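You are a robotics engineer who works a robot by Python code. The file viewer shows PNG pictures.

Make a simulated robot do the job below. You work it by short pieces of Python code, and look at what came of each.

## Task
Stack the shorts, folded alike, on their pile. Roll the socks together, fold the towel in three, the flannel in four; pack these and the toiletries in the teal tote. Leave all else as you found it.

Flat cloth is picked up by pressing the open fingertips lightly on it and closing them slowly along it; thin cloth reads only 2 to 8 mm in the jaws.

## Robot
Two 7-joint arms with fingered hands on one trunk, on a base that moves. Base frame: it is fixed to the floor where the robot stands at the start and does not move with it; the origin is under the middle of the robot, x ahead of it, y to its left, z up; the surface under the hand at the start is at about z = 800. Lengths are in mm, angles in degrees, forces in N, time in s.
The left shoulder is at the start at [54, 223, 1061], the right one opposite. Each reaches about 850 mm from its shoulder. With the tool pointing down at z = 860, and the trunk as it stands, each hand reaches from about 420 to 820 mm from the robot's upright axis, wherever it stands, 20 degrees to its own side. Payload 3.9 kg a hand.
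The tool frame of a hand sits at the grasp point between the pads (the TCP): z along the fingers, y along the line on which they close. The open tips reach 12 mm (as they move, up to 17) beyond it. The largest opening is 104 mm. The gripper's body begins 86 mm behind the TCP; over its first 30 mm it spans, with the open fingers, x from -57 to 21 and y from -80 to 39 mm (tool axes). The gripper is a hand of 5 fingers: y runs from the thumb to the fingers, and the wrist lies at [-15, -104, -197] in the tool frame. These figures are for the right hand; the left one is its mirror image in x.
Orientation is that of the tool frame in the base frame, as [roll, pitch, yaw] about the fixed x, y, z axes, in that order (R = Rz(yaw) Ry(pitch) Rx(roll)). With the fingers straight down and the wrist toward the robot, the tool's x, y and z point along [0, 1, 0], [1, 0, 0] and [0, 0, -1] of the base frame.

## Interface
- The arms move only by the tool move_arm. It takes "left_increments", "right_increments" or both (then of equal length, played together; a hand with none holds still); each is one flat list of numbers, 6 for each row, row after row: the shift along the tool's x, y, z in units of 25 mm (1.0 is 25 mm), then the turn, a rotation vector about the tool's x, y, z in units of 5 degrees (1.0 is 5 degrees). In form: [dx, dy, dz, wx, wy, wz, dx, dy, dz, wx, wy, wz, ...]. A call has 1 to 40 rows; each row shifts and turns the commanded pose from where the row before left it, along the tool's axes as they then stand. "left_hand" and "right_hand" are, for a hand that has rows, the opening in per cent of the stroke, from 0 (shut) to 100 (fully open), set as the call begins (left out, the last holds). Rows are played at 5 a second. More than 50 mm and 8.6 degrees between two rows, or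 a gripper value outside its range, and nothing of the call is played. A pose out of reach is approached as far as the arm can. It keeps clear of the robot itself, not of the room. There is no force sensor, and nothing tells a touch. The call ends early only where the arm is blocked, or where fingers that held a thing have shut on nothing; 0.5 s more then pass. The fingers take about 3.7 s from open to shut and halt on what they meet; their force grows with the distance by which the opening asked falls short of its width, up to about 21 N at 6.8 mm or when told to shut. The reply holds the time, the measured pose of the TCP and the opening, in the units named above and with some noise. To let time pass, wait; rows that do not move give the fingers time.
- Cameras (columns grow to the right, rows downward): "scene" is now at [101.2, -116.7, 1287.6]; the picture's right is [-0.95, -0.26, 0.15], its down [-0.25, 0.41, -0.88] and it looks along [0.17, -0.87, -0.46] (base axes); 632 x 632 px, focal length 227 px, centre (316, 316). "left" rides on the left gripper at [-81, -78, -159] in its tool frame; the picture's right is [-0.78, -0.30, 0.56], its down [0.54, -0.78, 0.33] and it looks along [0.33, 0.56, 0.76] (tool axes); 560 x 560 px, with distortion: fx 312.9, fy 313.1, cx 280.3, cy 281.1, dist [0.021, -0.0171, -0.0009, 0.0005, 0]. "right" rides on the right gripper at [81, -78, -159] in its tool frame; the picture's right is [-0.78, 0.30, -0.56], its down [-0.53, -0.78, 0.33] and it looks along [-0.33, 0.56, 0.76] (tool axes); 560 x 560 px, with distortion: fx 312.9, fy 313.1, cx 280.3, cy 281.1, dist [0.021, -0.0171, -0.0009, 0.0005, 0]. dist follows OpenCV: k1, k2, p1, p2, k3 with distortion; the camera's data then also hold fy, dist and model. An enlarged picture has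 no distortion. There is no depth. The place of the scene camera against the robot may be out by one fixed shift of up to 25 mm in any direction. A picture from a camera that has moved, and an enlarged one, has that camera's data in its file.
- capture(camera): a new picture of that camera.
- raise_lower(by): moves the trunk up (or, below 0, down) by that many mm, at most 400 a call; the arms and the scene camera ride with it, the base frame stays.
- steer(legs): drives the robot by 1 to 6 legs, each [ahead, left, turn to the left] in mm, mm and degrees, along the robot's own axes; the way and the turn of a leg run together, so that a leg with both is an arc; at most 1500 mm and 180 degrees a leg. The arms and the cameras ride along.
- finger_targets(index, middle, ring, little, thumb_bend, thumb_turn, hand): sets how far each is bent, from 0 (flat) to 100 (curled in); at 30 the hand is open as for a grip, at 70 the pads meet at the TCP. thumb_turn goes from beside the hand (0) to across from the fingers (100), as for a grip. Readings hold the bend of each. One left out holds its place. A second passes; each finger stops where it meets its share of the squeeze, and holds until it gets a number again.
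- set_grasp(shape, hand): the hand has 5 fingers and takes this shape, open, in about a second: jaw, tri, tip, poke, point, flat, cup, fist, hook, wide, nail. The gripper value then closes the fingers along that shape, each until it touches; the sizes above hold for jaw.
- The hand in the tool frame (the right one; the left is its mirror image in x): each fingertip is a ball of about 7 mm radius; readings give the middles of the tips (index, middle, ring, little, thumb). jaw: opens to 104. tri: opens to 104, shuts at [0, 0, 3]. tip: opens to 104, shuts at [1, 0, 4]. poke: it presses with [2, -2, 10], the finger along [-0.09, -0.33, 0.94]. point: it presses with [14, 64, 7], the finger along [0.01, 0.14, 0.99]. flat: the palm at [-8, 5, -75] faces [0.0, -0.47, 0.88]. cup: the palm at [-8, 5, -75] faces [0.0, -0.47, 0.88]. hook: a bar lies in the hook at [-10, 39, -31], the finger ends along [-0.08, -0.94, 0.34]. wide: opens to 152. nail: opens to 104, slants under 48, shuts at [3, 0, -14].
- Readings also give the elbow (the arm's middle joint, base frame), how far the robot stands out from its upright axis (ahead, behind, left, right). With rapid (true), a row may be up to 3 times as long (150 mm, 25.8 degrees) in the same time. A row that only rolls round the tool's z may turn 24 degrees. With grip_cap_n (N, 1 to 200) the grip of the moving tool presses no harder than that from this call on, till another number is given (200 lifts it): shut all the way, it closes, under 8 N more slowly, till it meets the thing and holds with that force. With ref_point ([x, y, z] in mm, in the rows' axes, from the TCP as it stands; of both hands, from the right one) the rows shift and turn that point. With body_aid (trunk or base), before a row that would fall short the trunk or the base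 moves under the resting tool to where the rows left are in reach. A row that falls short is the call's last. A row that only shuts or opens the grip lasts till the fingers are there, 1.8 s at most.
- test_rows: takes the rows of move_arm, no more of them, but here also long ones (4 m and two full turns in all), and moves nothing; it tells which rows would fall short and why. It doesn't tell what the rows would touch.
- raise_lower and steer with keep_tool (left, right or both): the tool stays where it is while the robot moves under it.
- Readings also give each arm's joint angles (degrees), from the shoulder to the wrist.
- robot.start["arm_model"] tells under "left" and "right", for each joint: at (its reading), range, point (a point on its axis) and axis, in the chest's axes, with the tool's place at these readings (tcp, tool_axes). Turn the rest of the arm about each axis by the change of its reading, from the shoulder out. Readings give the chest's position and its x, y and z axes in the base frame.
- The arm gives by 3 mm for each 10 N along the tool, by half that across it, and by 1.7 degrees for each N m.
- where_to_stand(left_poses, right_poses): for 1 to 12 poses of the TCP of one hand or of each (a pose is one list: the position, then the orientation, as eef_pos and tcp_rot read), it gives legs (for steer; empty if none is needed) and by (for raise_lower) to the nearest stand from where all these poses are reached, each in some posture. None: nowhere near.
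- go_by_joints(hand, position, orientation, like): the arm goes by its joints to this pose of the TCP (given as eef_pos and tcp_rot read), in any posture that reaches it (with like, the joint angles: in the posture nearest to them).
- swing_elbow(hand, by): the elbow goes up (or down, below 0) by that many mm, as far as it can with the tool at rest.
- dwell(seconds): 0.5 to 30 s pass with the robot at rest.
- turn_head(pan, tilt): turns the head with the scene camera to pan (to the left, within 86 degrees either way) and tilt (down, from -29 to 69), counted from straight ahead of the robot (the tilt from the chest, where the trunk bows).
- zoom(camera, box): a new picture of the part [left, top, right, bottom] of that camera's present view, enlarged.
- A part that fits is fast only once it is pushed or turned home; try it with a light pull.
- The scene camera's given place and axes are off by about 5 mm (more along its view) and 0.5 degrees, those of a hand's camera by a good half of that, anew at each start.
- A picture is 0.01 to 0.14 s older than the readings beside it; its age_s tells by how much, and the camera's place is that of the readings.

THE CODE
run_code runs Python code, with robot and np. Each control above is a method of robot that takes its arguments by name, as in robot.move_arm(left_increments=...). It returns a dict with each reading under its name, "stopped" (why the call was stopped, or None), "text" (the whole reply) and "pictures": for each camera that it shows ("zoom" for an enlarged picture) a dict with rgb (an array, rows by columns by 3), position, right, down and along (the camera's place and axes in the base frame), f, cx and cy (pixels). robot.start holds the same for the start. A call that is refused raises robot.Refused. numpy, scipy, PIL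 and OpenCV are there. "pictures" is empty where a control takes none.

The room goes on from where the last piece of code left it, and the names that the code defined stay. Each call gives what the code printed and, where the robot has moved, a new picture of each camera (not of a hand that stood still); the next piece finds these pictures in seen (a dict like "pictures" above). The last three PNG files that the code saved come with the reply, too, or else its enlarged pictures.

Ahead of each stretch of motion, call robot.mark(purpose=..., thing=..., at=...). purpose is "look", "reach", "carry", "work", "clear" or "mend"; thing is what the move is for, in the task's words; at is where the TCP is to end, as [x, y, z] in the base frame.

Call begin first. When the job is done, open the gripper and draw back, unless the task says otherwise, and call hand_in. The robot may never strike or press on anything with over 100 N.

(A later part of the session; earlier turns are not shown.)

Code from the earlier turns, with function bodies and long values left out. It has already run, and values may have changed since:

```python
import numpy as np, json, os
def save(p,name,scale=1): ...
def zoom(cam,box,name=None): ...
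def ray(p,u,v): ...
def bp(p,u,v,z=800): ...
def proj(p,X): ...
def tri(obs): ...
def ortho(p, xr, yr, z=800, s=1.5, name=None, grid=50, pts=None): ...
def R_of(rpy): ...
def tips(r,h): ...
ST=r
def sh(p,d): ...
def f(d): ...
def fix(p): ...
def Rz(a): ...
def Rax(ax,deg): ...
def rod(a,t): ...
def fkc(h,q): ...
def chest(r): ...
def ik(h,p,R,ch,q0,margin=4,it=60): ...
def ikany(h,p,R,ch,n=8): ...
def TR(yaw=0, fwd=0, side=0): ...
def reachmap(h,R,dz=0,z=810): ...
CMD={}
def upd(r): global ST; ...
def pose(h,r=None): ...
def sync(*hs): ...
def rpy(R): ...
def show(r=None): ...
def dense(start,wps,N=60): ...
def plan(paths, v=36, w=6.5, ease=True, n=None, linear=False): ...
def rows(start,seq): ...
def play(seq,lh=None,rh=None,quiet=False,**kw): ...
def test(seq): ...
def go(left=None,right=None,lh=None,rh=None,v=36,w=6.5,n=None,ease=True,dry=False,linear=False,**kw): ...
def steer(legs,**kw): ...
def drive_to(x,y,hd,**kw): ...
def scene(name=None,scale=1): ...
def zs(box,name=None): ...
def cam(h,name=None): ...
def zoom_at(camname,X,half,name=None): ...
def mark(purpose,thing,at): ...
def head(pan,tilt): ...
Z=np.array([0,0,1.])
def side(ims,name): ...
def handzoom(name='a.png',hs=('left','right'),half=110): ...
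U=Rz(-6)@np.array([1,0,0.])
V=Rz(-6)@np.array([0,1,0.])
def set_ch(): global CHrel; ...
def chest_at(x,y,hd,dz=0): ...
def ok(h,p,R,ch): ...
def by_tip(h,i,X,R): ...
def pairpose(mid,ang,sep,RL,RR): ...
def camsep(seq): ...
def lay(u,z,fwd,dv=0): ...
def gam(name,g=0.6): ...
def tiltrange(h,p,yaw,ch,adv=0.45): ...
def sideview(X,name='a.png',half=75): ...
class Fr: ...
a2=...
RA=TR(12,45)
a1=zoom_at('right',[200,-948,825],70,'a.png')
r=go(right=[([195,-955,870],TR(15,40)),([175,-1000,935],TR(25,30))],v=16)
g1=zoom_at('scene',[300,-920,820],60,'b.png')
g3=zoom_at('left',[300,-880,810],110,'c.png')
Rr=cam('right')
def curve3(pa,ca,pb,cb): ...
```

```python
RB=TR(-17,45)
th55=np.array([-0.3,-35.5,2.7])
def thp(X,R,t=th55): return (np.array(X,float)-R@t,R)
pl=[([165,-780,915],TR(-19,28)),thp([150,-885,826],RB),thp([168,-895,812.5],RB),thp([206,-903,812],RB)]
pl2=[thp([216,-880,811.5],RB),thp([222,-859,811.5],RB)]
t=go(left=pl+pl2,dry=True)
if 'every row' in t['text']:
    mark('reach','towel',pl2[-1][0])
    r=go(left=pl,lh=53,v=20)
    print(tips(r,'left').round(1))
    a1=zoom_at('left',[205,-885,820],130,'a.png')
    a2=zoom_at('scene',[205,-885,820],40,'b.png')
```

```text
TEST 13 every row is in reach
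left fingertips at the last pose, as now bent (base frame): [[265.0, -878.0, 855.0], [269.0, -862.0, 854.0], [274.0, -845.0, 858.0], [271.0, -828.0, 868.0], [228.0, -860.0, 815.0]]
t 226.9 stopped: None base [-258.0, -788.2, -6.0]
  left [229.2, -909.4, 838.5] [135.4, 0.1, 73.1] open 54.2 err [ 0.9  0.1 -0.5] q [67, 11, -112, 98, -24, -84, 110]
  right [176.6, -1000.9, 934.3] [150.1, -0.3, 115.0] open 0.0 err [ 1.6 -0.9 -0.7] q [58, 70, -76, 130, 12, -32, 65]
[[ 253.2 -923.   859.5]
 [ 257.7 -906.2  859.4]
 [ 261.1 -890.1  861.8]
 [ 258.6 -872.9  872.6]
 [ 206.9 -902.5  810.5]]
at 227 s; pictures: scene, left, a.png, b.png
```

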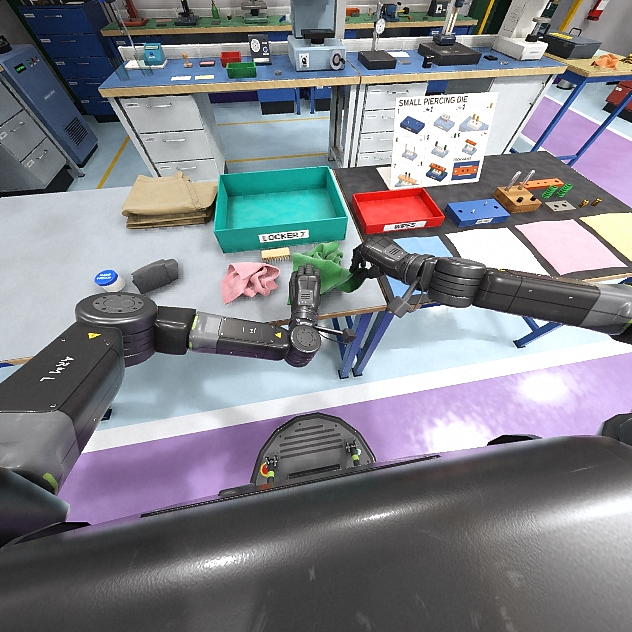

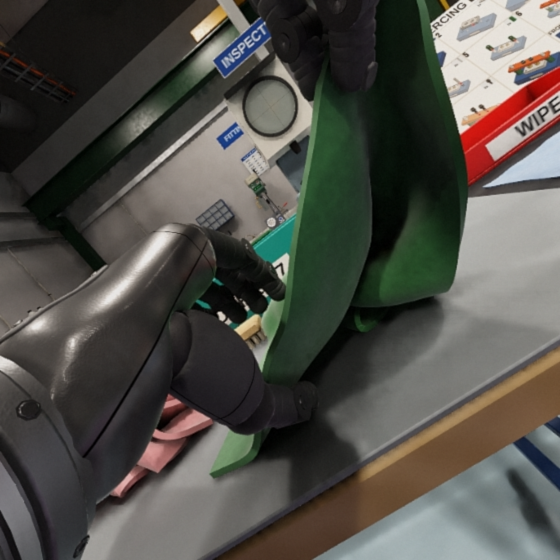

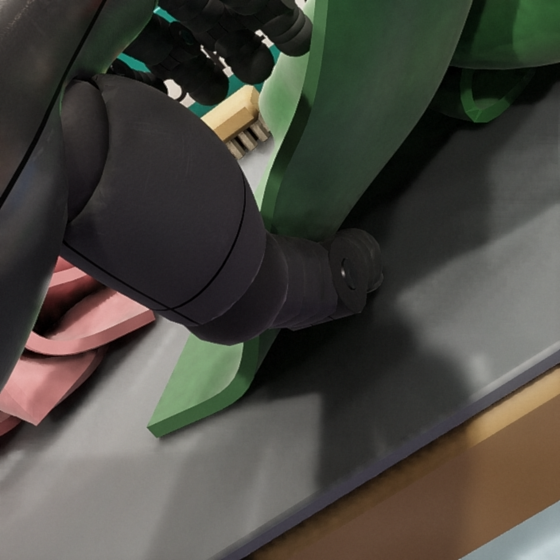

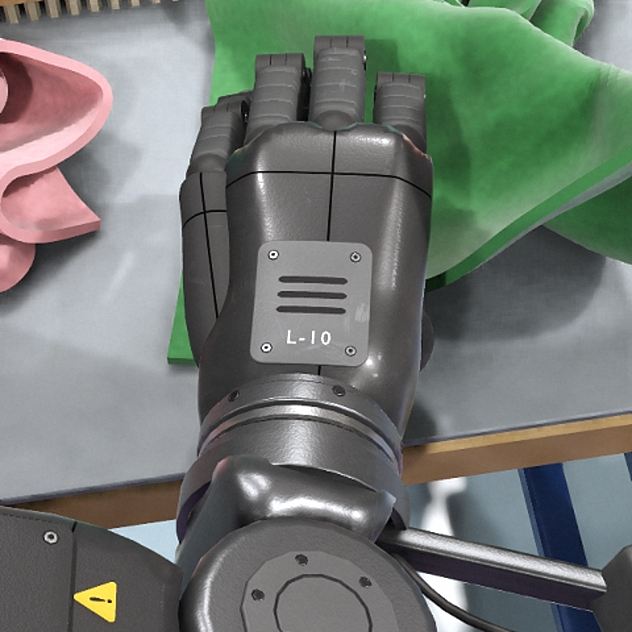

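```python
pl2=[thp([215,-882,812.5],RB),thp([221,-860,817],RB)]
r=go(left=pl2,v=9)
a1=zoom_at('left',[225,-860,825],130,'a.png')
a2=zoom_at('right',[225,-860,825],60,'b.png')
```

```text
t 228.6 stopped: None base [-258.0, -788.2, -6.0]
  left [244.1, -866.7, 843.4] [135.4, 0.1, 73.1] open 54.2 err [ 0.8 -0.2 -0.6] q [69, 18, -113, 102, -25, -81, 112]
  right [176.6, -1000.9, 934.2] [150.1, -0.3, 115.0] open 0.0 err [ 1.6 -0.9 -0.8] q [58, 70, -76, 130, 12, -32, 65]
at 229 s; pictures: scene, left, a.png, b.png
```

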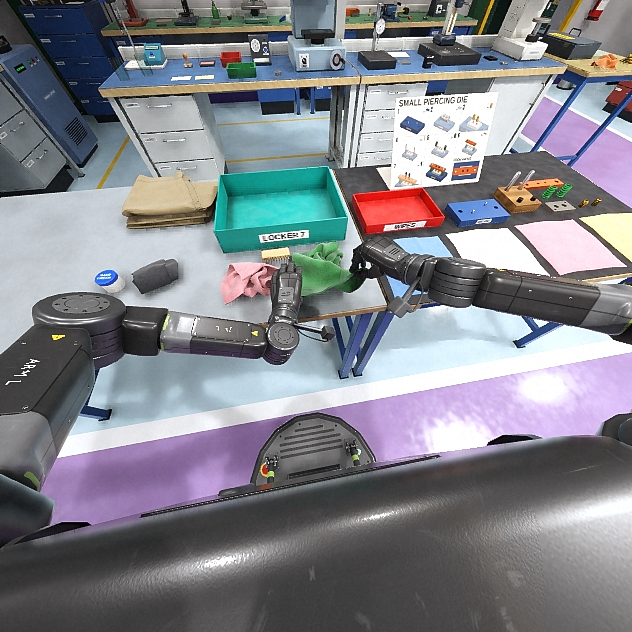

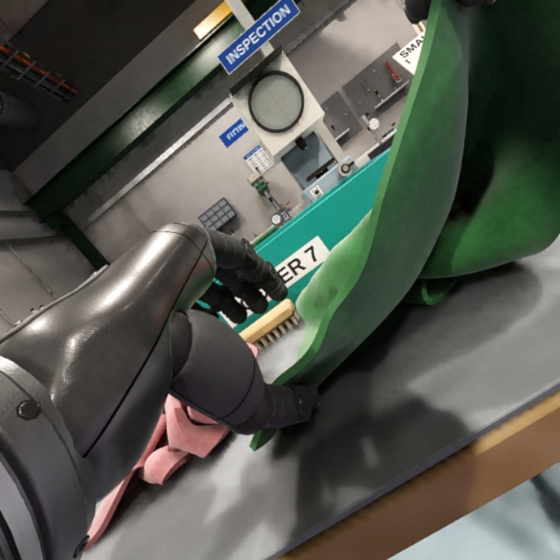

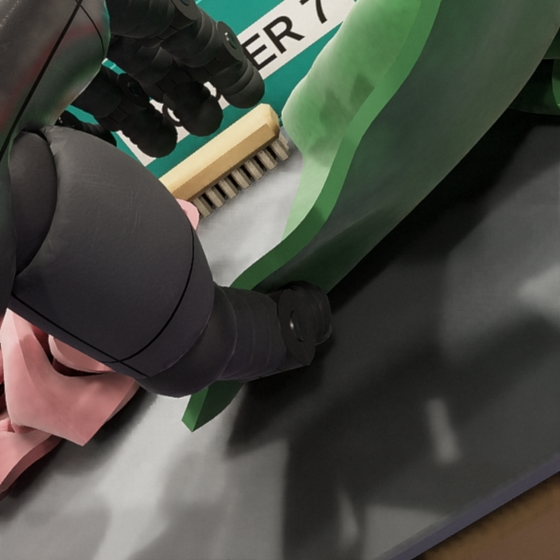

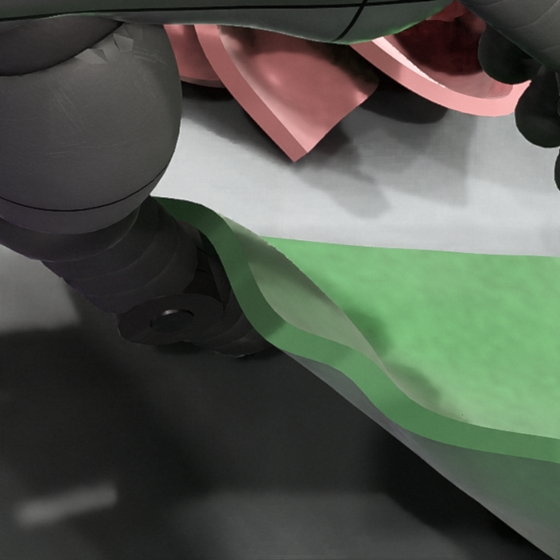

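```python
p=CMD['left'][0]+np.array([-15,5,-8.])
r=go(left=[(p,RB)],n=10,ease=False,lh=0)
print(r['left_fingertips'],r['left_bend'])
print('sep',np.linalg.norm(pose('left')[0]-pose('right')[0]))
mark('carry','towel',[215,-1010,1000])
r=go([([222,-845,900],TR(-14,42,-4)),([228,-805,1000],TR(-12,40,-8))],[([188,-1008,955],TR(15,34,4)),([205,-1003,1000],TR(2,40,8))],v=18)
g1=zoom_at('scene',[260,-900,900],75,'b.png')
handzoom('a.png',half=160)
```

```text
t 231.1 stopped: None base [-258.0, -788.2, -6.0]
  left [228.2, -862.4, 835.7] [135.4, 0.1, 73.0] open 0.0 err [-0.1 -0.9 -0.3] q [67, 18, -114, 104, -27, -84, 112]
  right [176.5, -1000.9, 934.3] [150.1, -0.3, 115.0] open 0.0 err [ 1.5 -0.9 -0.7] q [58, 70, -76, 130, 12, -32, 65]
[[-6.8, 3.9, 3.8], [11.2, 4.5, 6.1], [27.6, 0.2, 0.2], [42.3, 2.4, -12.4], [-0.1, -13.6, 3.1]] [70.0, 70.0, 72.0, 71.0, 70.0, 100.0]
sep 177.69946539030437
t 234.4 stopped: None base [-258.0, -788.2, -6.0]
  left [227.9, -807.1, 1000.1] [139.9, 6.0, 72.9] open 0.0 err [-0.1 -2.1  0.1] q [86, 35, -102, 130, -3, -82, 103]
  right [206.8, -1001.8, 999.9] [139.7, -6.3, 97.3] open 0.0 err [ 1.8  1.2 -0.1] q [53, 63, -66, 135, -2, -55, 83]
at 235 s; pictures: scene, right, left, b.png, a.png
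```

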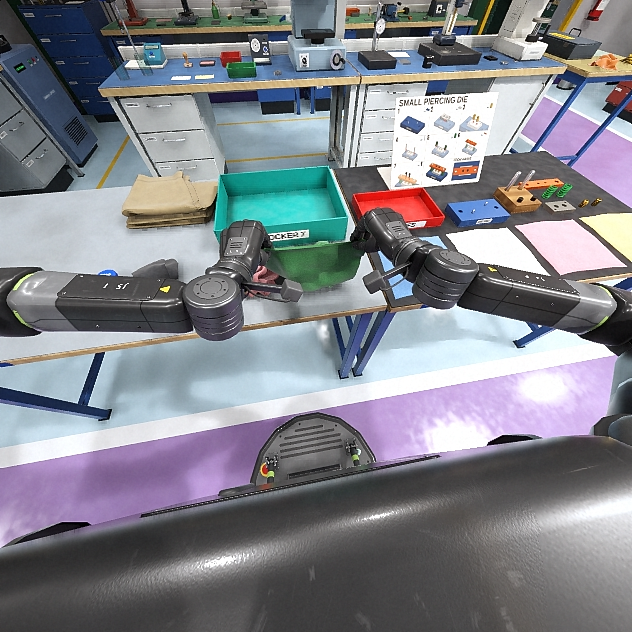

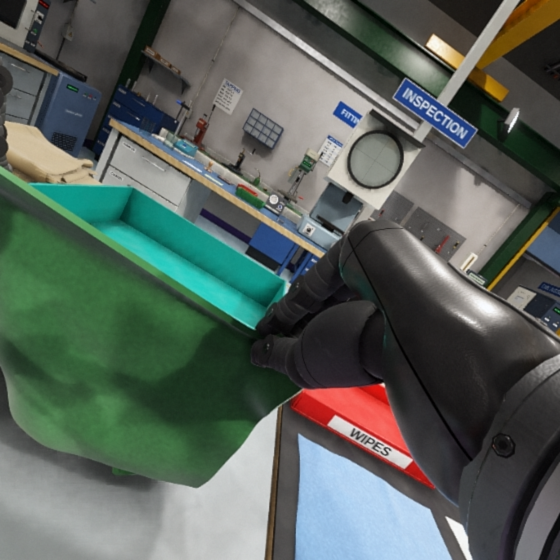

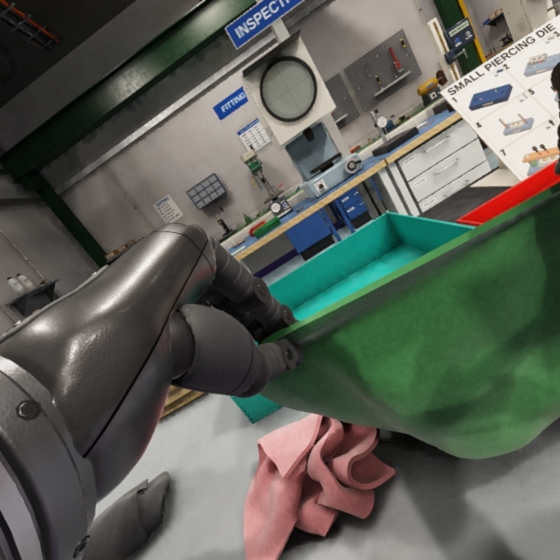

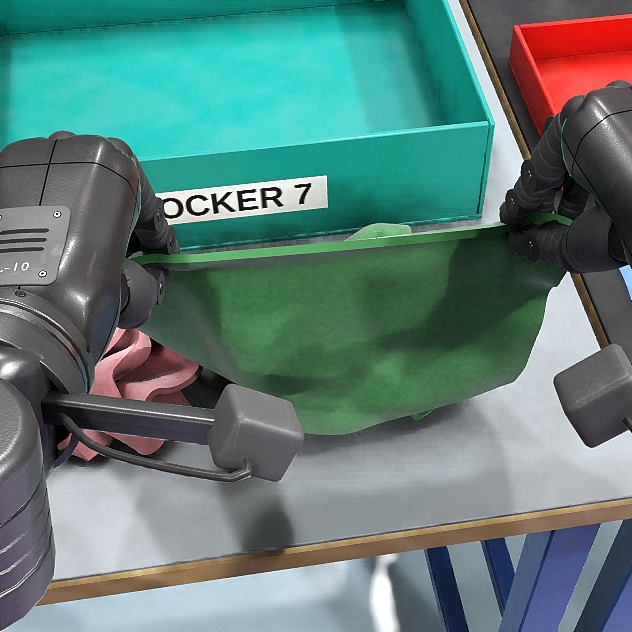

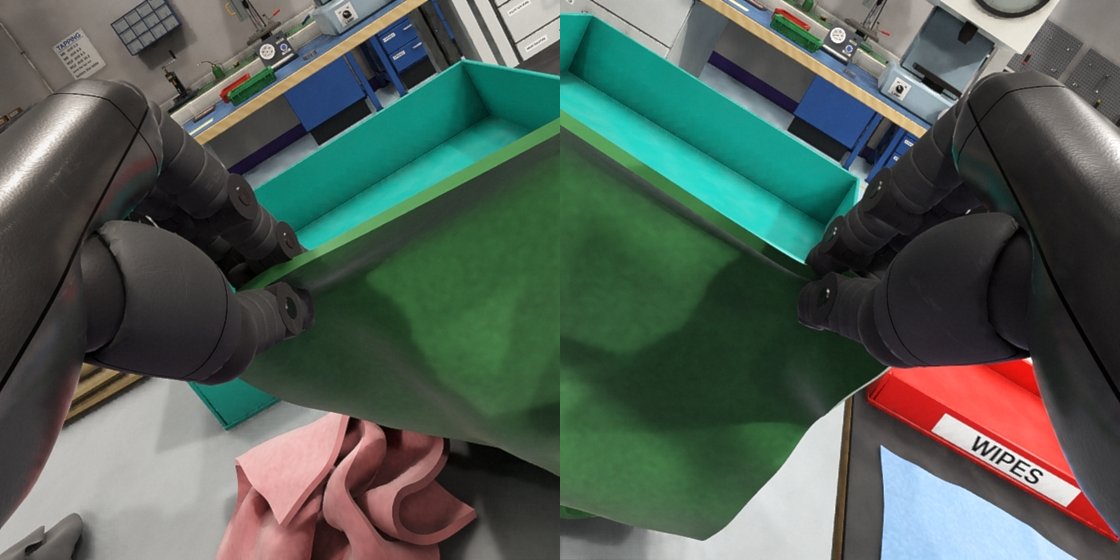

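```python
SEPT=190
def hold(mid,fwd=40,sep=None,yaw=-6,side=8,spl=5):
    return pairpose(mid,yaw-90,sep or SEPT,TR(yaw-spl,fwd,-side),TR(yaw+spl,fwd,side))
W=[hold([250,-925,1100],42),hold([290,-935,1290],50)]
seq=plan({'left':[w[0] for w in W],'right':[w[1] for w in W]},v=20)
t=test(seq)
if 'every row' in t['text']:
    mark('carry','towel',W[-1][1][0])
    r=play(seq)
    head(-8,38)
    g1=zoom_at('scene',[290,-935,1050],170,'b.png')
```

```text
TEST 17 every row is in reach
left fingertips at the last pose, as now bent (base frame): [[304.0, -849.0, 1289.0], [310.0, -831.0, 1288.0], [310.0, -814.0, 1287.0], [307.0, -797.0, 1295.0], [298.0, -840.0, 1281.0]]
right fingertips at the last pose, as now bent (base frame): [[287.0, -1024.0, 1290.0], [288.0, -1041.0, 1289.0], [284.0, -1056.0, 1287.0], [277.0, -1074.0, 1295.0], [279.0, -1028.0, 1279.0]]
t 239.1 stopped: None base [-258.0, -788.2, -6.0]
  left [302.2, -841.2, 1289.5] [129.9, 5.3, 72.9] open 0.0 err [ 2.3 -0.7 -0.5] q [112, 28, -82, 109, 29, -73, 84]
  right [281.3, -1029.5, 1288.7] [129.8, -5.3, 95.1] open 0.0 err [ 1.2 -0.  -1.3] q [91, 53, -55, 117, 37, -63, 59]
at 242 s; pictures: scene, right, left, b.png
```

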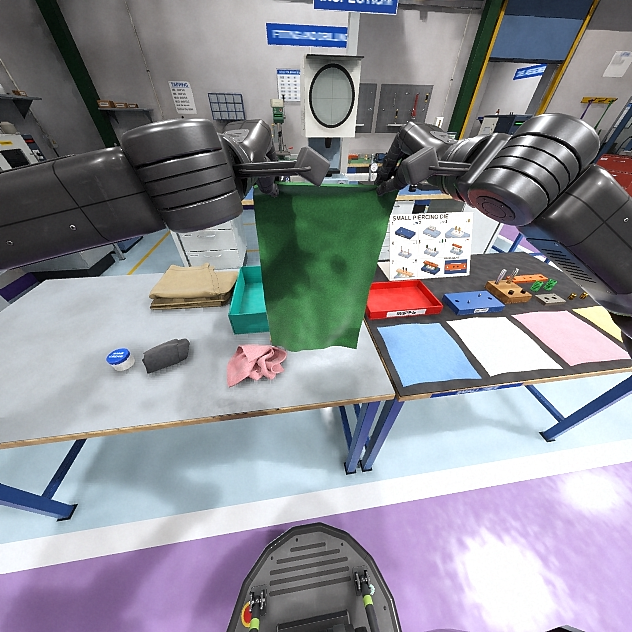

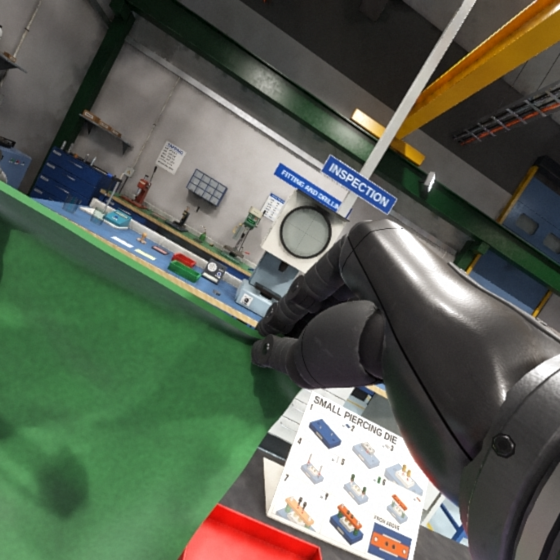

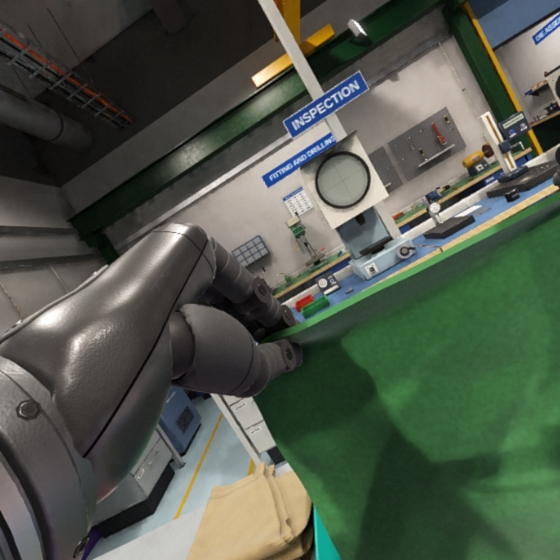

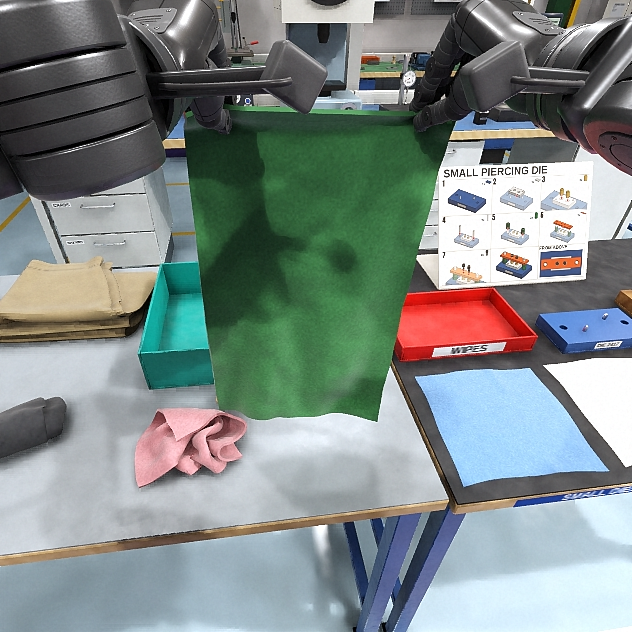

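```python
def onplane(p,u,v,X0,n):
    o,d=ray(p,u,v);return o+d*((np.array(X0)-o)@n)/(d@n)
m=(pose('left')[0]+pose('right')[0])/2
for off in (0,15,30):
    print(off,[onplane(g1,u,v,m+off*U,U).round() for u,v in ((378,421),(218,408),(260,420),(186,140),(446,150))])
```

```text
0 [array([  280., -1043.,   831.]), array([ 307., -792.,  898.]), array([ 300., -851.,  862.]), array([ 305., -806., 1262.]), array([  278., -1061.,  1245.])]
15 [array([  295., -1051.,   812.]), array([ 322., -791.,  882.]), array([ 315., -853.,  845.]), array([ 320., -806., 1258.]), array([  293., -1069.,  1241.])]
30 [array([  309., -1059.,   794.]), array([ 337., -790.,  866.]), array([ 330., -854.,  828.]), array([ 335., -806., 1254.]), array([  307., -1078.,  1237.])]
at 242 s; pictures: none, as the robot has not moved
```

```python
def W_(u,v,z=0): return u*U+v*V+z*Z
def uv(X): X=np.array(X,float);return np.array([X@U,X@V,X[2]]).round(0)
mark('carry','towel',W_(730,-155,1300))
w=hold([290,-935,1362],55)
r=go([w[0]],[w[1]],v=16)
b=W_(10,-60+88)   # the hands hang 88 mm right of the robot's middle
r=drive_to(W_(10,-50)[0],W_(10,-50)[1],-6)
head(0,42)
m=(pose('left')[0]+pose('right')[0])/2;print(uv(m))
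g1=zoom_at('scene',m-250*Z,190,'b.png')
```

```text
t 244.2 stopped: None base [-258.0, -788.2, -6.0]
  left [302.4, -841.1, 1362.1] [124.8, 4.8, 72.5] open 0.0 err [ 2.5 -0.6  0.1] q [117, 27, -79, 104, 30, -71, 80]
  right [281.1, -1029.2, 1361.5] [124.9, -4.4, 95.6] open 0.0 err [ 1.   0.3 -0.5] q [98, 50, -54, 111, 40, -64, 55]
t 249.1 stopped: None base [-6.1, -46.4, -5.1]
  left [556.3, -92.9, 1361.9] [124.8, 4.6, 73.1] open 0.0 err [0. 0. 0.] q [117, 27, -79, 104, 31, -72, 80]
  right [538.0, -281.8, 1361.3] [124.7, -4.5, 96.3] open 0.0 err [0. 0. 0.] q [98, 50, -54, 111, 40, -63, 55]
[ 564. -128. 1361.]
at 251 s; pictures: scene, right, left, b.png
```

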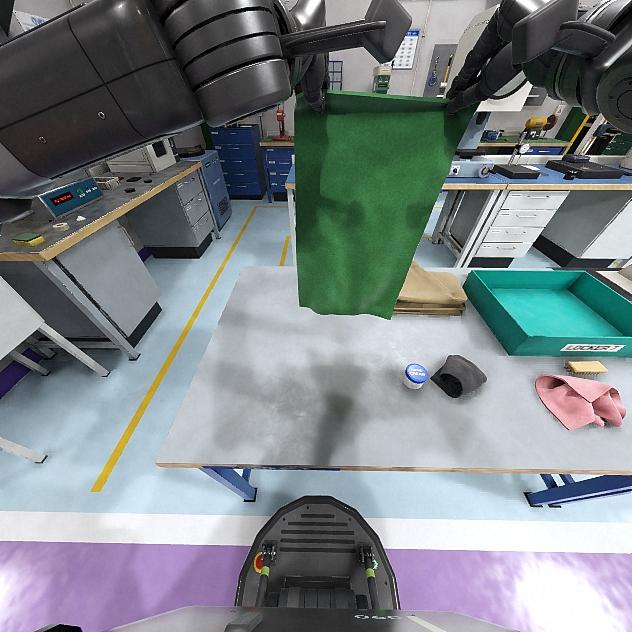

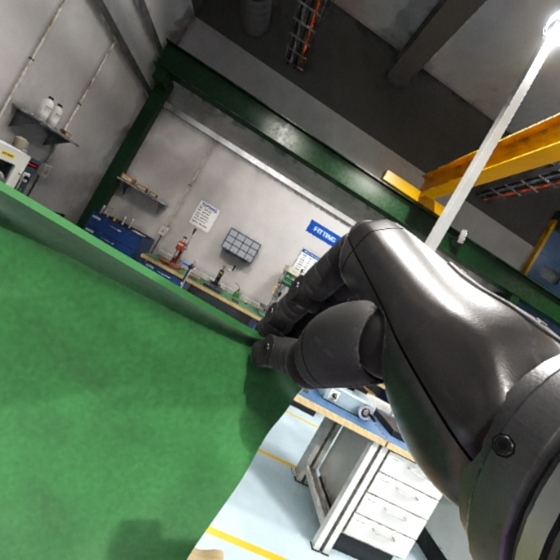

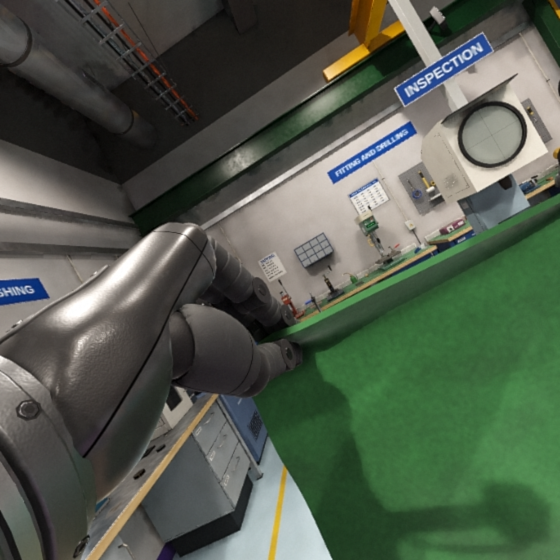

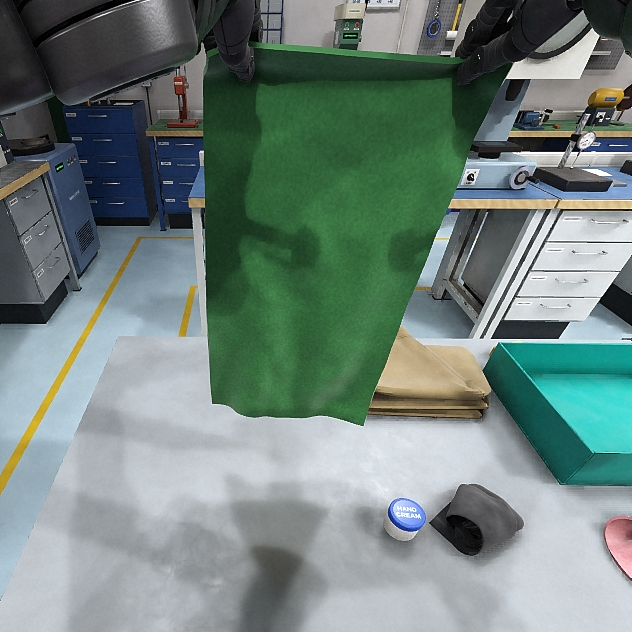

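```python
VC=-47
W=[hold(W_(700,VC-10,1335),55),hold(W_(768,VC,1290),55),hold(W_(742,VC,1255),52),hold(W_(590,VC,1110),32),hold(W_(432,VC,968),5)]
seq=plan({'left':[w[0] for w in W],'right':[w[1] for w in W]},v=22)
print(camsep(seq).min());t=test(seq)
if 'every row' in t['text']:
    mark('work','towel',W[-1][1][0])
    r=play(seq)
    g1=zoom_at('scene',W_(600,VC,820),110,'b.png')
```

```text
90.0
TEST 34 every row is in reach
left fingertips at the last pose, as now bent (base frame): [[436.0, -5.0, 965.0], [440.0, 14.0, 962.0], [440.0, 30.0, 964.0], [444.0, 46.0, 974.0], [426.0, 4.0, 964.0]]
right fingertips at the last pose, as now bent (base frame): [[419.0, -180.0, 965.0], [419.0, -197.0, 963.0], [415.0, -212.0, 964.0], [415.0, -230.0, 974.0], [406.0, -183.0, 963.0]]
t 258.7 stopped: None base [-6.1, -46.2, -5.1]
  left [435.0, 3.8, 968.0] [174.7, 7.9, 78.4] open 0.0 err [0.3 1.2 0. ] q [89, 45, -91, 130, 45, -76, 87]
  right [414.7, -185.2, 968.1] [175.3, -8.1, 89.5] open 0.0 err [-0.1  1.2  0.1] q [69, 45, -68, 131, 42, -87, 76]
at 259 s; pictures: scene, right, left, b.png
```

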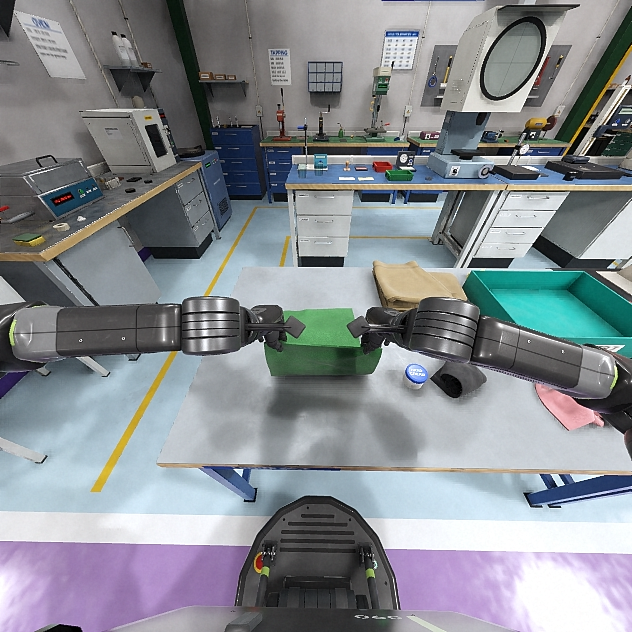

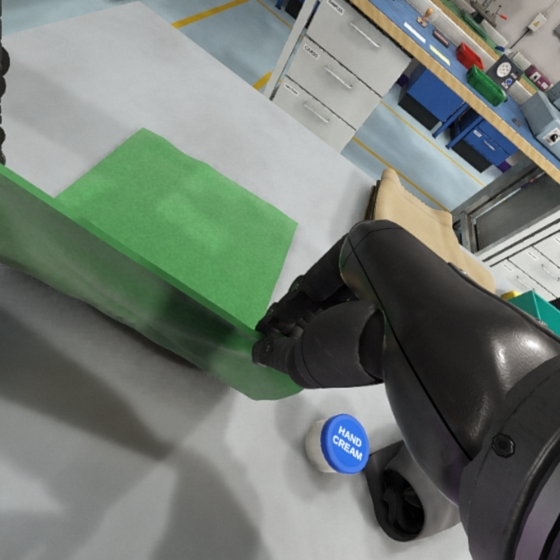

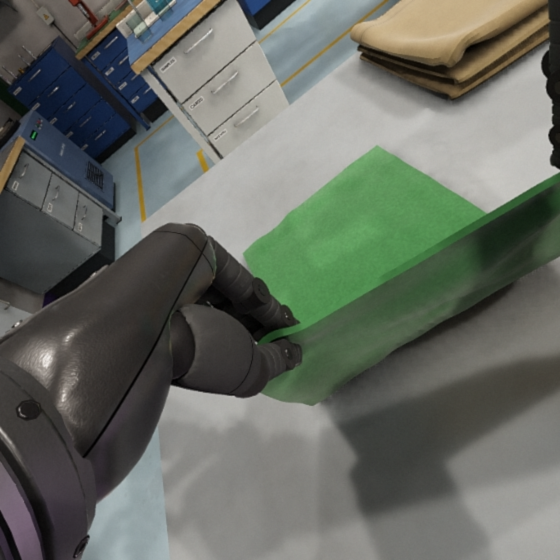

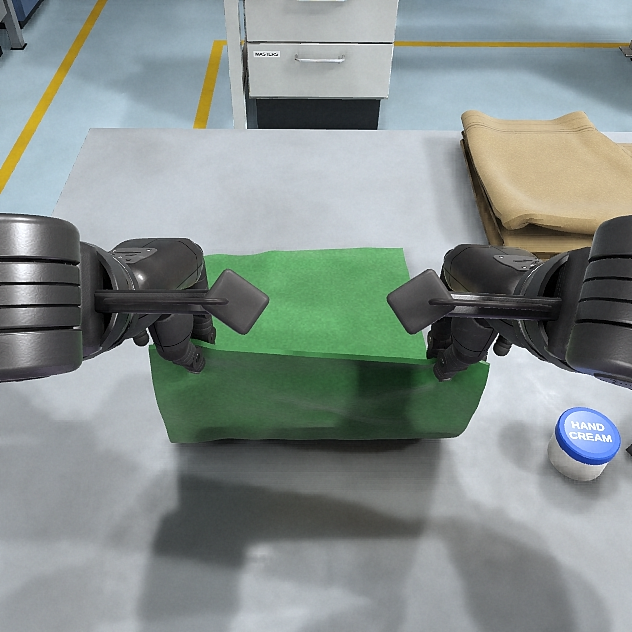

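```python
Lc=cam('left');Rc_=cam('right')
print('farL',uv(tri([(Rc_,143,128),(Lc,243,254)])[0]),uv(bp(Rc_,143,128,804)),uv(bp(Lc,243,254,804)))
print('farR',uv(tri([(Rc_,297,224),(Lc,377,146),(g1,402,248)])[0]),uv(bp(Rc_,297,224,804)),uv(bp(Lc,377,146,804)),uv(bp(g1,402,248,804)))
print('bendL',uv(bp(g1,172,442,812)),uv(bp(Lc,316,405,812)),'bendR',uv(bp(g1,458,436,812)),uv(bp(Rc_,255,399,812)))
print('topL',uv(onplane(g1,149,347,W_(432,0),U)),'topR',uv(onplane(g1,490,364,W_(432,0),U)),uv(onplane(g1,320,355,W_(432,0),U)))
ortho([Lc,Rc_],(380,820),(-300,100),z=804,s=2,name='a.png')
```

```text
farL [702. 108. 808.] [708. 111. 804.] [704. 109. 804.]
farR [ 739. -154.  797.] [ 732. -150.  804.] [ 730. -150.  804.] [ 732. -155.  804.]
bendL [448.  90. 812.] [441.  92. 812.] bendR [ 458. -181.  812.] [ 450. -193.  812.]
topL [432.  83. 974.] topR [ 432. -176.  958.] [432. -46. 967.]
at 259 s; pictures: a.png
```

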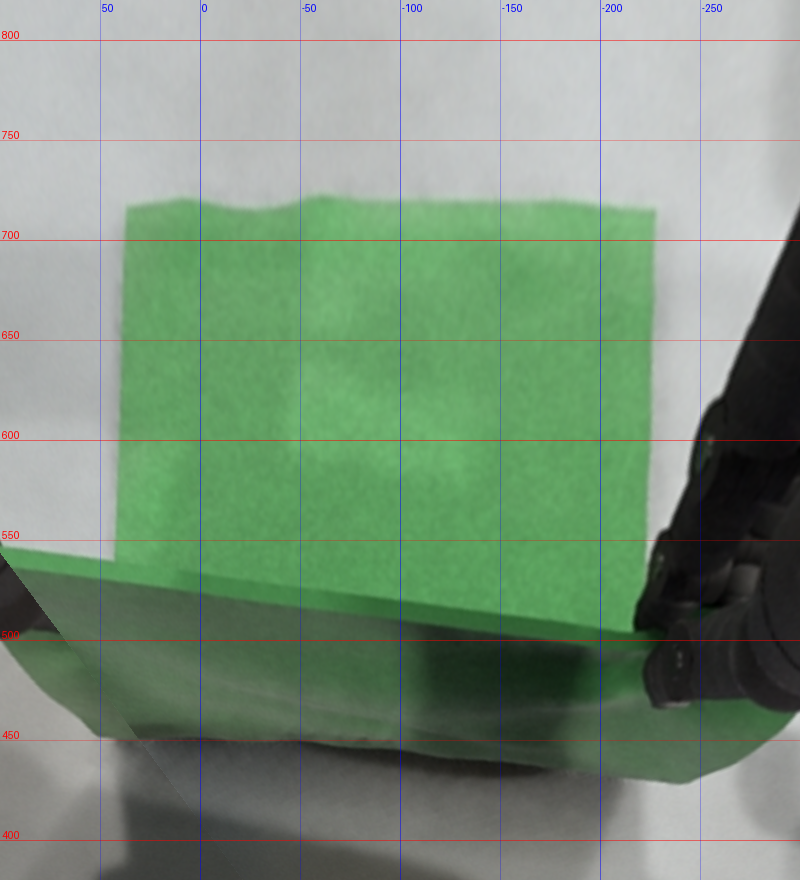

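```python
def holdw(x,y,z,fwd,yaw=-2,sep=None,side=8,spl=5): return hold([x,y,z],fwd,sep,yaw,side,spl)
W=[holdw(485,-90,932,-10,-4),holdw(532,-91,885,-25),holdw(556,-91,832,-36)]
seq=plan({'left':[w[0] for w in W],'right':[w[1] for w in W]},v=16)
print(camsep(seq).min());t=test(seq)
if 'every row' in t['text']:
    mark('work','towel',W[-1][1][0])
    r=play(seq)
    g1=zoom_at('scene',W_(570,VC,810),85,'b.png')
    ortho(g1,(380,780),(-300,100),z=808,s=2,name='a.png')
```

```text
68.0
TEST 15 every row is in reach
left fingertips at the last pose, as now bent (base frame): [[558.0, -3.0, 829.0], [559.0, 16.0, 825.0], [560.0, 32.0, 829.0], [570.0, 48.0, 836.0], [550.0, 5.0, 835.0]]
right fingertips at the last pose, as now bent (base frame): [[553.0, -180.0, 827.0], [552.0, -196.0, 826.0], [552.0, -212.0, 829.0], [560.0, -229.0, 836.0], [543.0, -185.0, 834.0]]
t 262.5 stopped: None base [-6.1, -46.2, -5.1]
  left [559.1, 4.2, 832.2] [-143.8, 6.4, 87.8] open 0.0 err [-0.2  0.3  0.2] q [81, 18, -91, 54, 88, -75, 39]
  right [552.3, -185.2, 831.7] [-143.9, -6.4, 88.2] open 0.0 err [-0.4  0.7 -0.3] q [74, 12, -71, 47, 71, -84, 28]
at 262 s; pictures: scene, right, left, b.png, a.png
```

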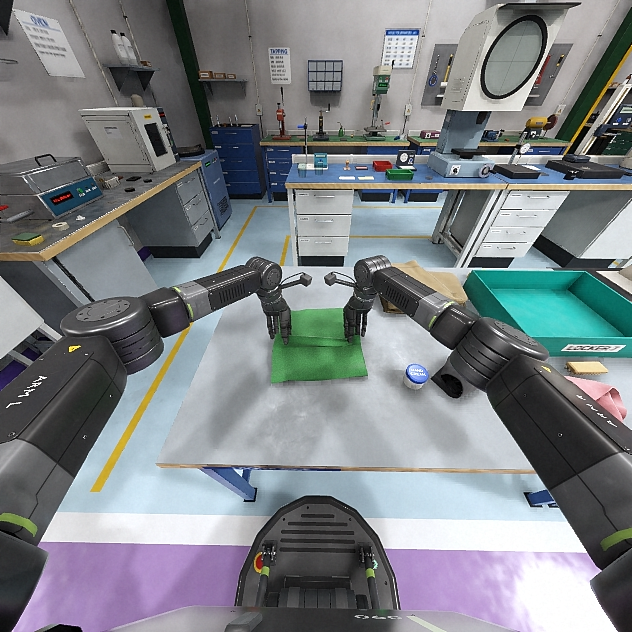

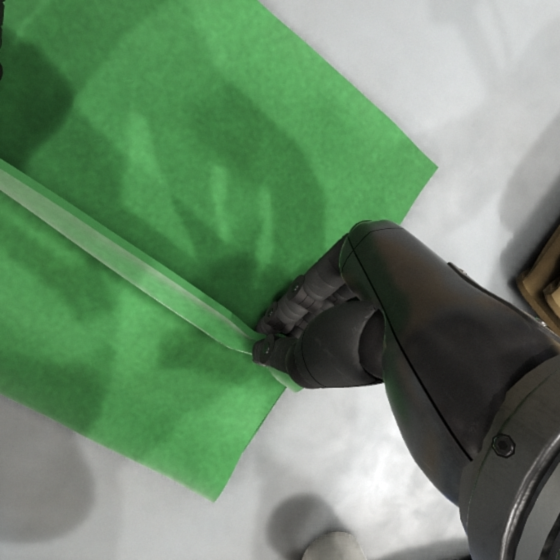

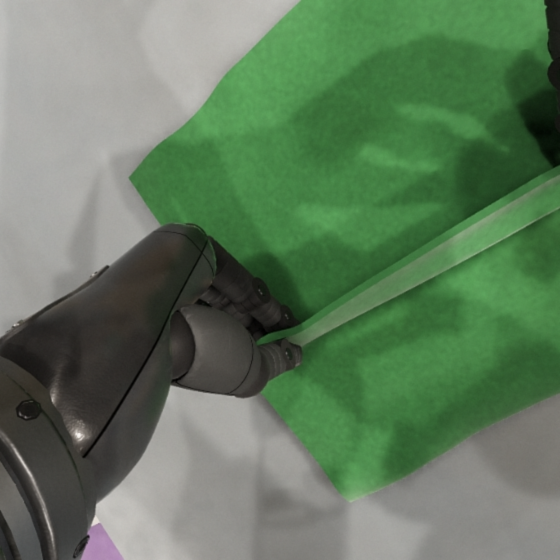

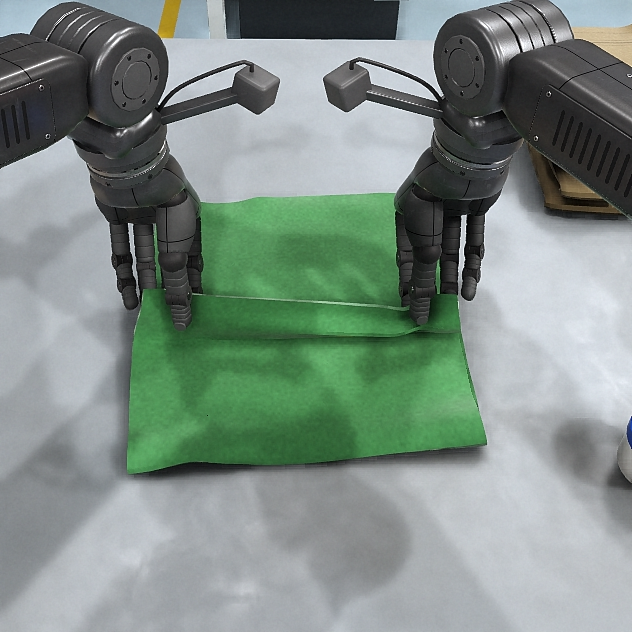

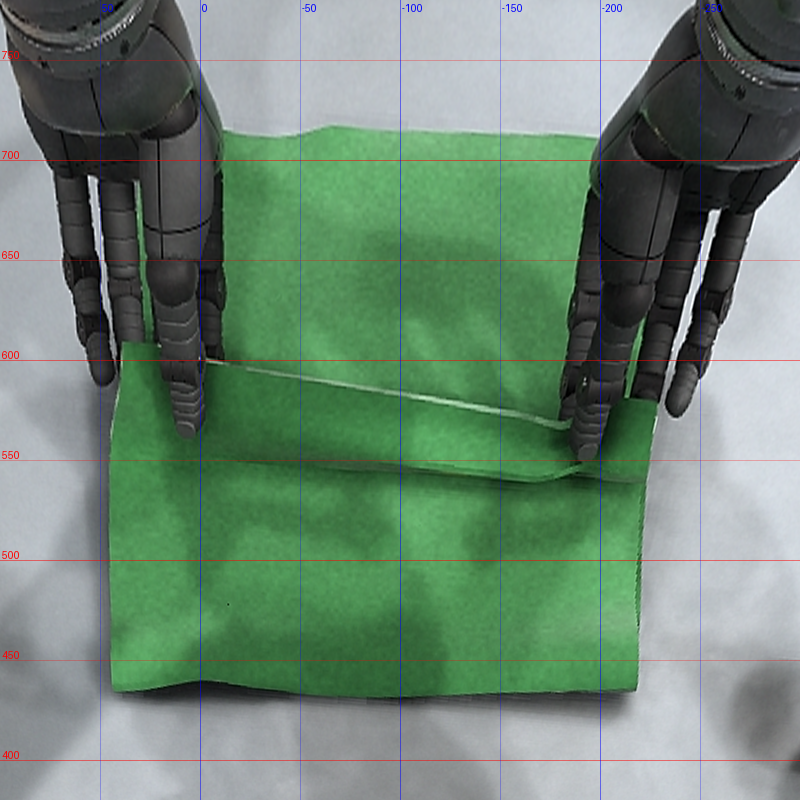

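```python
W=[holdw(560,-91,833,-35),holdw(584,-91,834,-26)]
mark('clear','towel',W[-1][1][0])
r=go([w[0] for w in W],[w[1] for w in W],n=7,lh=27,rh=27)
W=[holdw(625,-92,858,-14,sep=200,side=5,spl=7),holdw(685,-94,850,0,sep=210,side=2,spl=8),holdw(696,-94,828,0,sep=210,side=2,spl=8)]
mark('reach','towel',W[-1][1][0])
seq=plan({'left':[w[0] for w in W],'right':[w[1] for w in W]},v=20);print(camsep(seq).min())
r=play(seq)
print(tips(r,'left').round(1),tips(r,'right').round(1))
g1=zoom_at('scene',W_(570,VC,810),85,'b.png')
Lc=cam('left');Rc_=cam('right')
side([ortho(Lc,(620,780),(-80,80),z=804,s=3,grid=20,pts=tips(r,'left')),ortho(Rc_,(620,780),(-270,-110),z=804,s=3,grid=20,pts=tips(r,'right'))],'c.png')
ortho(g1,(380,780),(-300,100),z=808,s=2,name='a.png')
```

```text
t 264.3 stopped: None base [-6.1, -46.2, -5.1]
  left [587.9, 4.9, 834.1] [-153.6, 7.1, 86.5] open 28.7 err [0.6 1.  0.1] q [81, 20, -91, 58, 82, -68, 42]
  right [581.0, -185.3, 833.3] [-153.4, -7.1, 89.3] open 29.7 err [ 0.3  0.6 -0.7] q [73, 14, -70, 51, 67, -76, 30]
74.0
t 266.6 stopped: None base [-6.1, -46.2, -5.1]
  left [700.1, 11.7, 827.9] [180.0, 2.2, 80.0] open 28.7 err [ 0.4  0.8 -0.1] q [80, 16, -94, 49, 64, -44, 41]
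  right [692.4, -199.0, 827.1] [-179.6, -2.2, 96.0] open 29.4 err [ 0.1 -0.1 -0.9] q [73, 9, -72, 38, 56, -48, 22]
[[719.4   2.7 824.1]
 [722.9  18.  822.9]
 [726.4  35.2 826.8]
 [730.5  50.9 838. ]
 [677.6  15.6 824.6]] [[ 712.7 -190.7  823.1]
 [ 715.1 -208.4  822.3]
 [ 717.5 -223.4  826.4]
 [ 721.2 -239.9  837.8]
 [ 669.4 -200.9  824.9]]
at 267 s; pictures: scene, right, left, b.png, c.png, a.png
```

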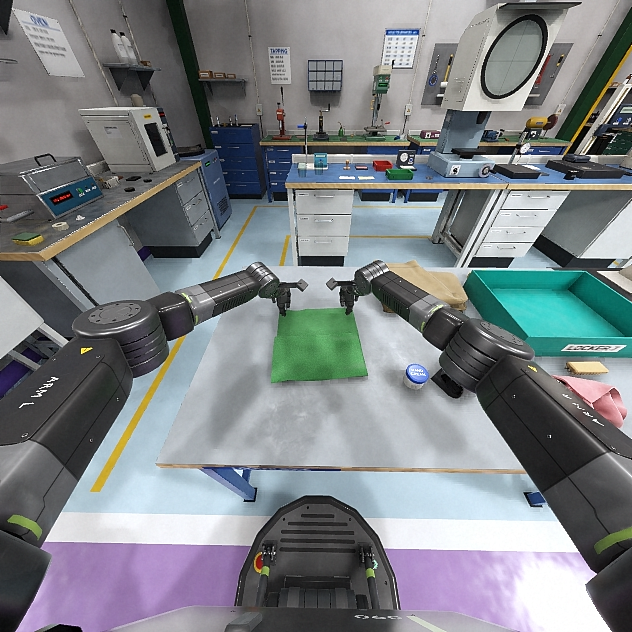

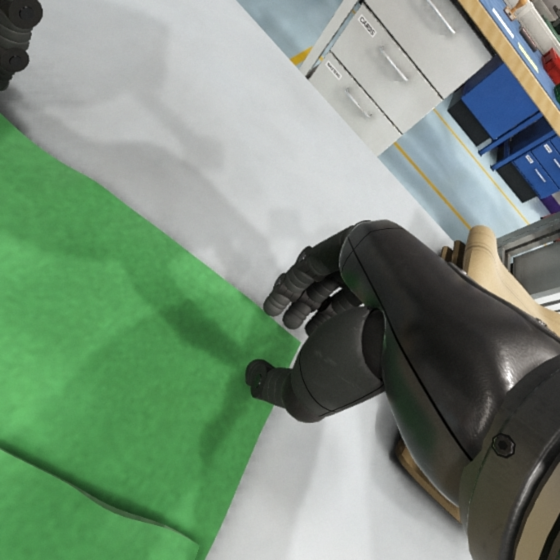

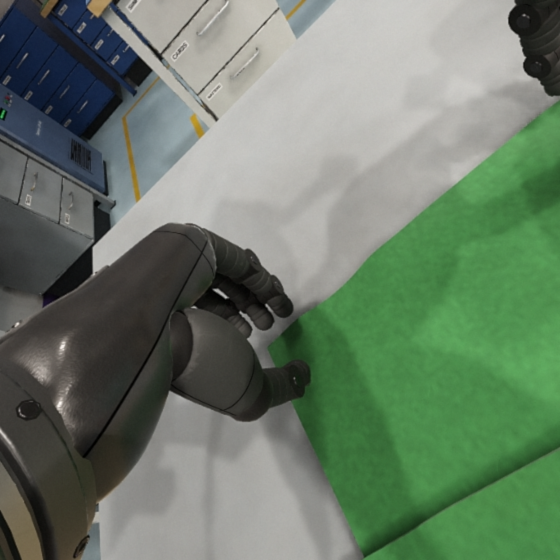

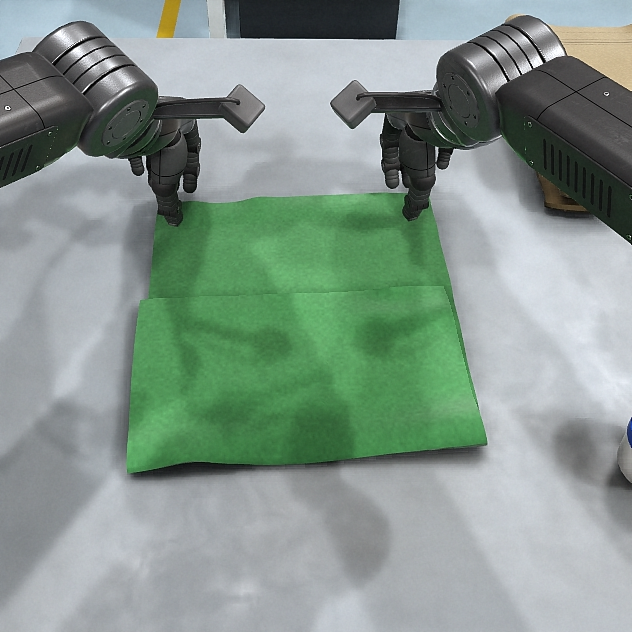

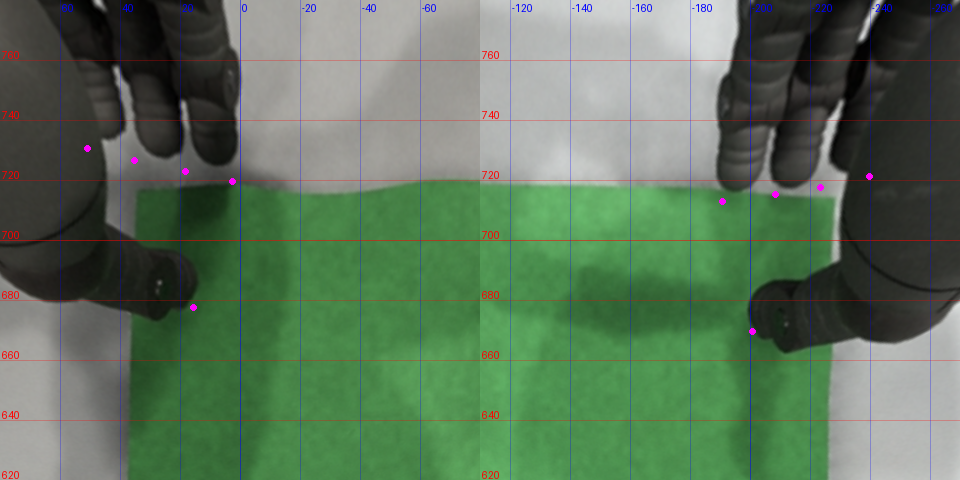

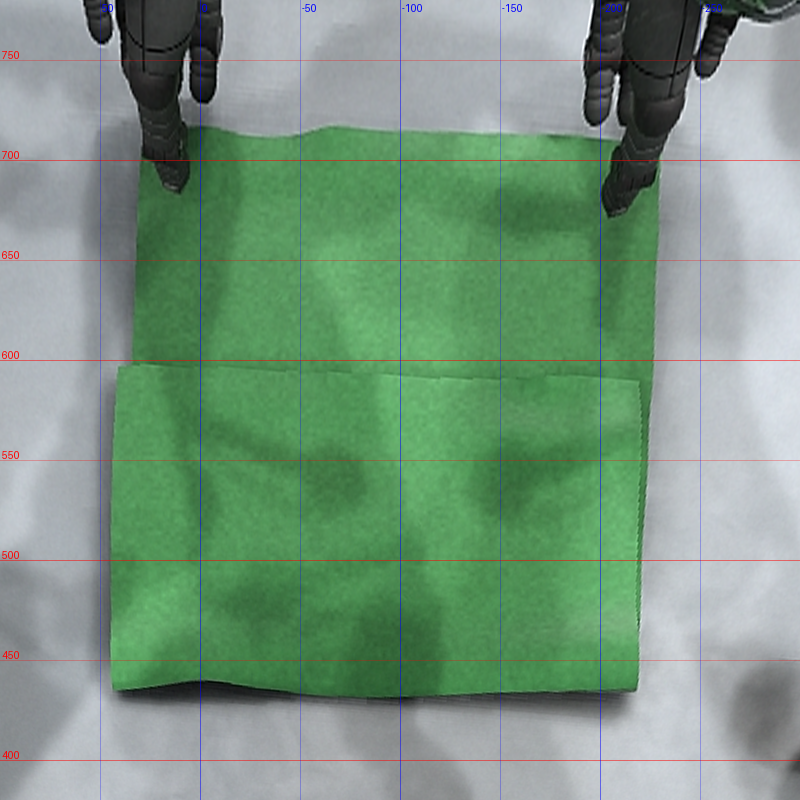

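```python
RLp=TR(-10,0.8,-1);RRp=TR(5,0.8,1)
gL=np.array([691,10,0.]);gR=np.array([688,-198,0.])
Rf=TR(-1,0.8,0)
pl=[(gL+826*Z,RLp),(gL+820*Z,RLp),(gL+812.5*Z,RLp)]
pr=[([610,-150,850],TR(3,0.8)),([512,-92,838],Rf),([505,-90,817.5],Rf)]
seq=plan({'left':pl,'right':pr},v=20);print(camsep(seq).min())
t=test(seq)
if 'every row' in t['text']:
    mark('mend','towel',[485,-90,817])
    r=play(seq)
    print(tips(r,'left')[:,2].round(1),tips(r,'right')[:,2].round(1))
```

```text
65.0
TEST 14 every row is in reach
left fingertips at the last pose, as now bent (base frame): [[711.0, 1.0, 809.0], [714.0, 18.0, 809.0], [717.0, 34.0, 812.0], [721.0, 49.0, 824.0], [668.0, 15.0, 809.0]]
right fingertips at the last pose, as now bent (base frame): [[526.0, -84.0, 814.0], [526.0, -101.0, 814.0], [526.0, -117.0, 818.0], [528.0, -133.0, 830.0], [482.0, -89.0, 814.0]]
t 269.8 stopped: None base [-6.0, -46.2, -5.1]
  left [691.2, 10.5, 814.9] [179.1, 1.1, 79.9] open 29.0 err [0.2 0.5 2.4] q [79, 17, -95, 52, 59, -44, 45]
  right [504.8, -89.1, 818.7] [179.1, 0.0, 89.1] open 29.7 err [-0.2  0.9  1.2] q [64, 18, -82, 94, 27, -78, 73]
[811.3 810.4 814.7 826.2 810.8] [814.9 814.8 819.6 831.6 815.4]
at 270 s; pictures: scene, right, left
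```

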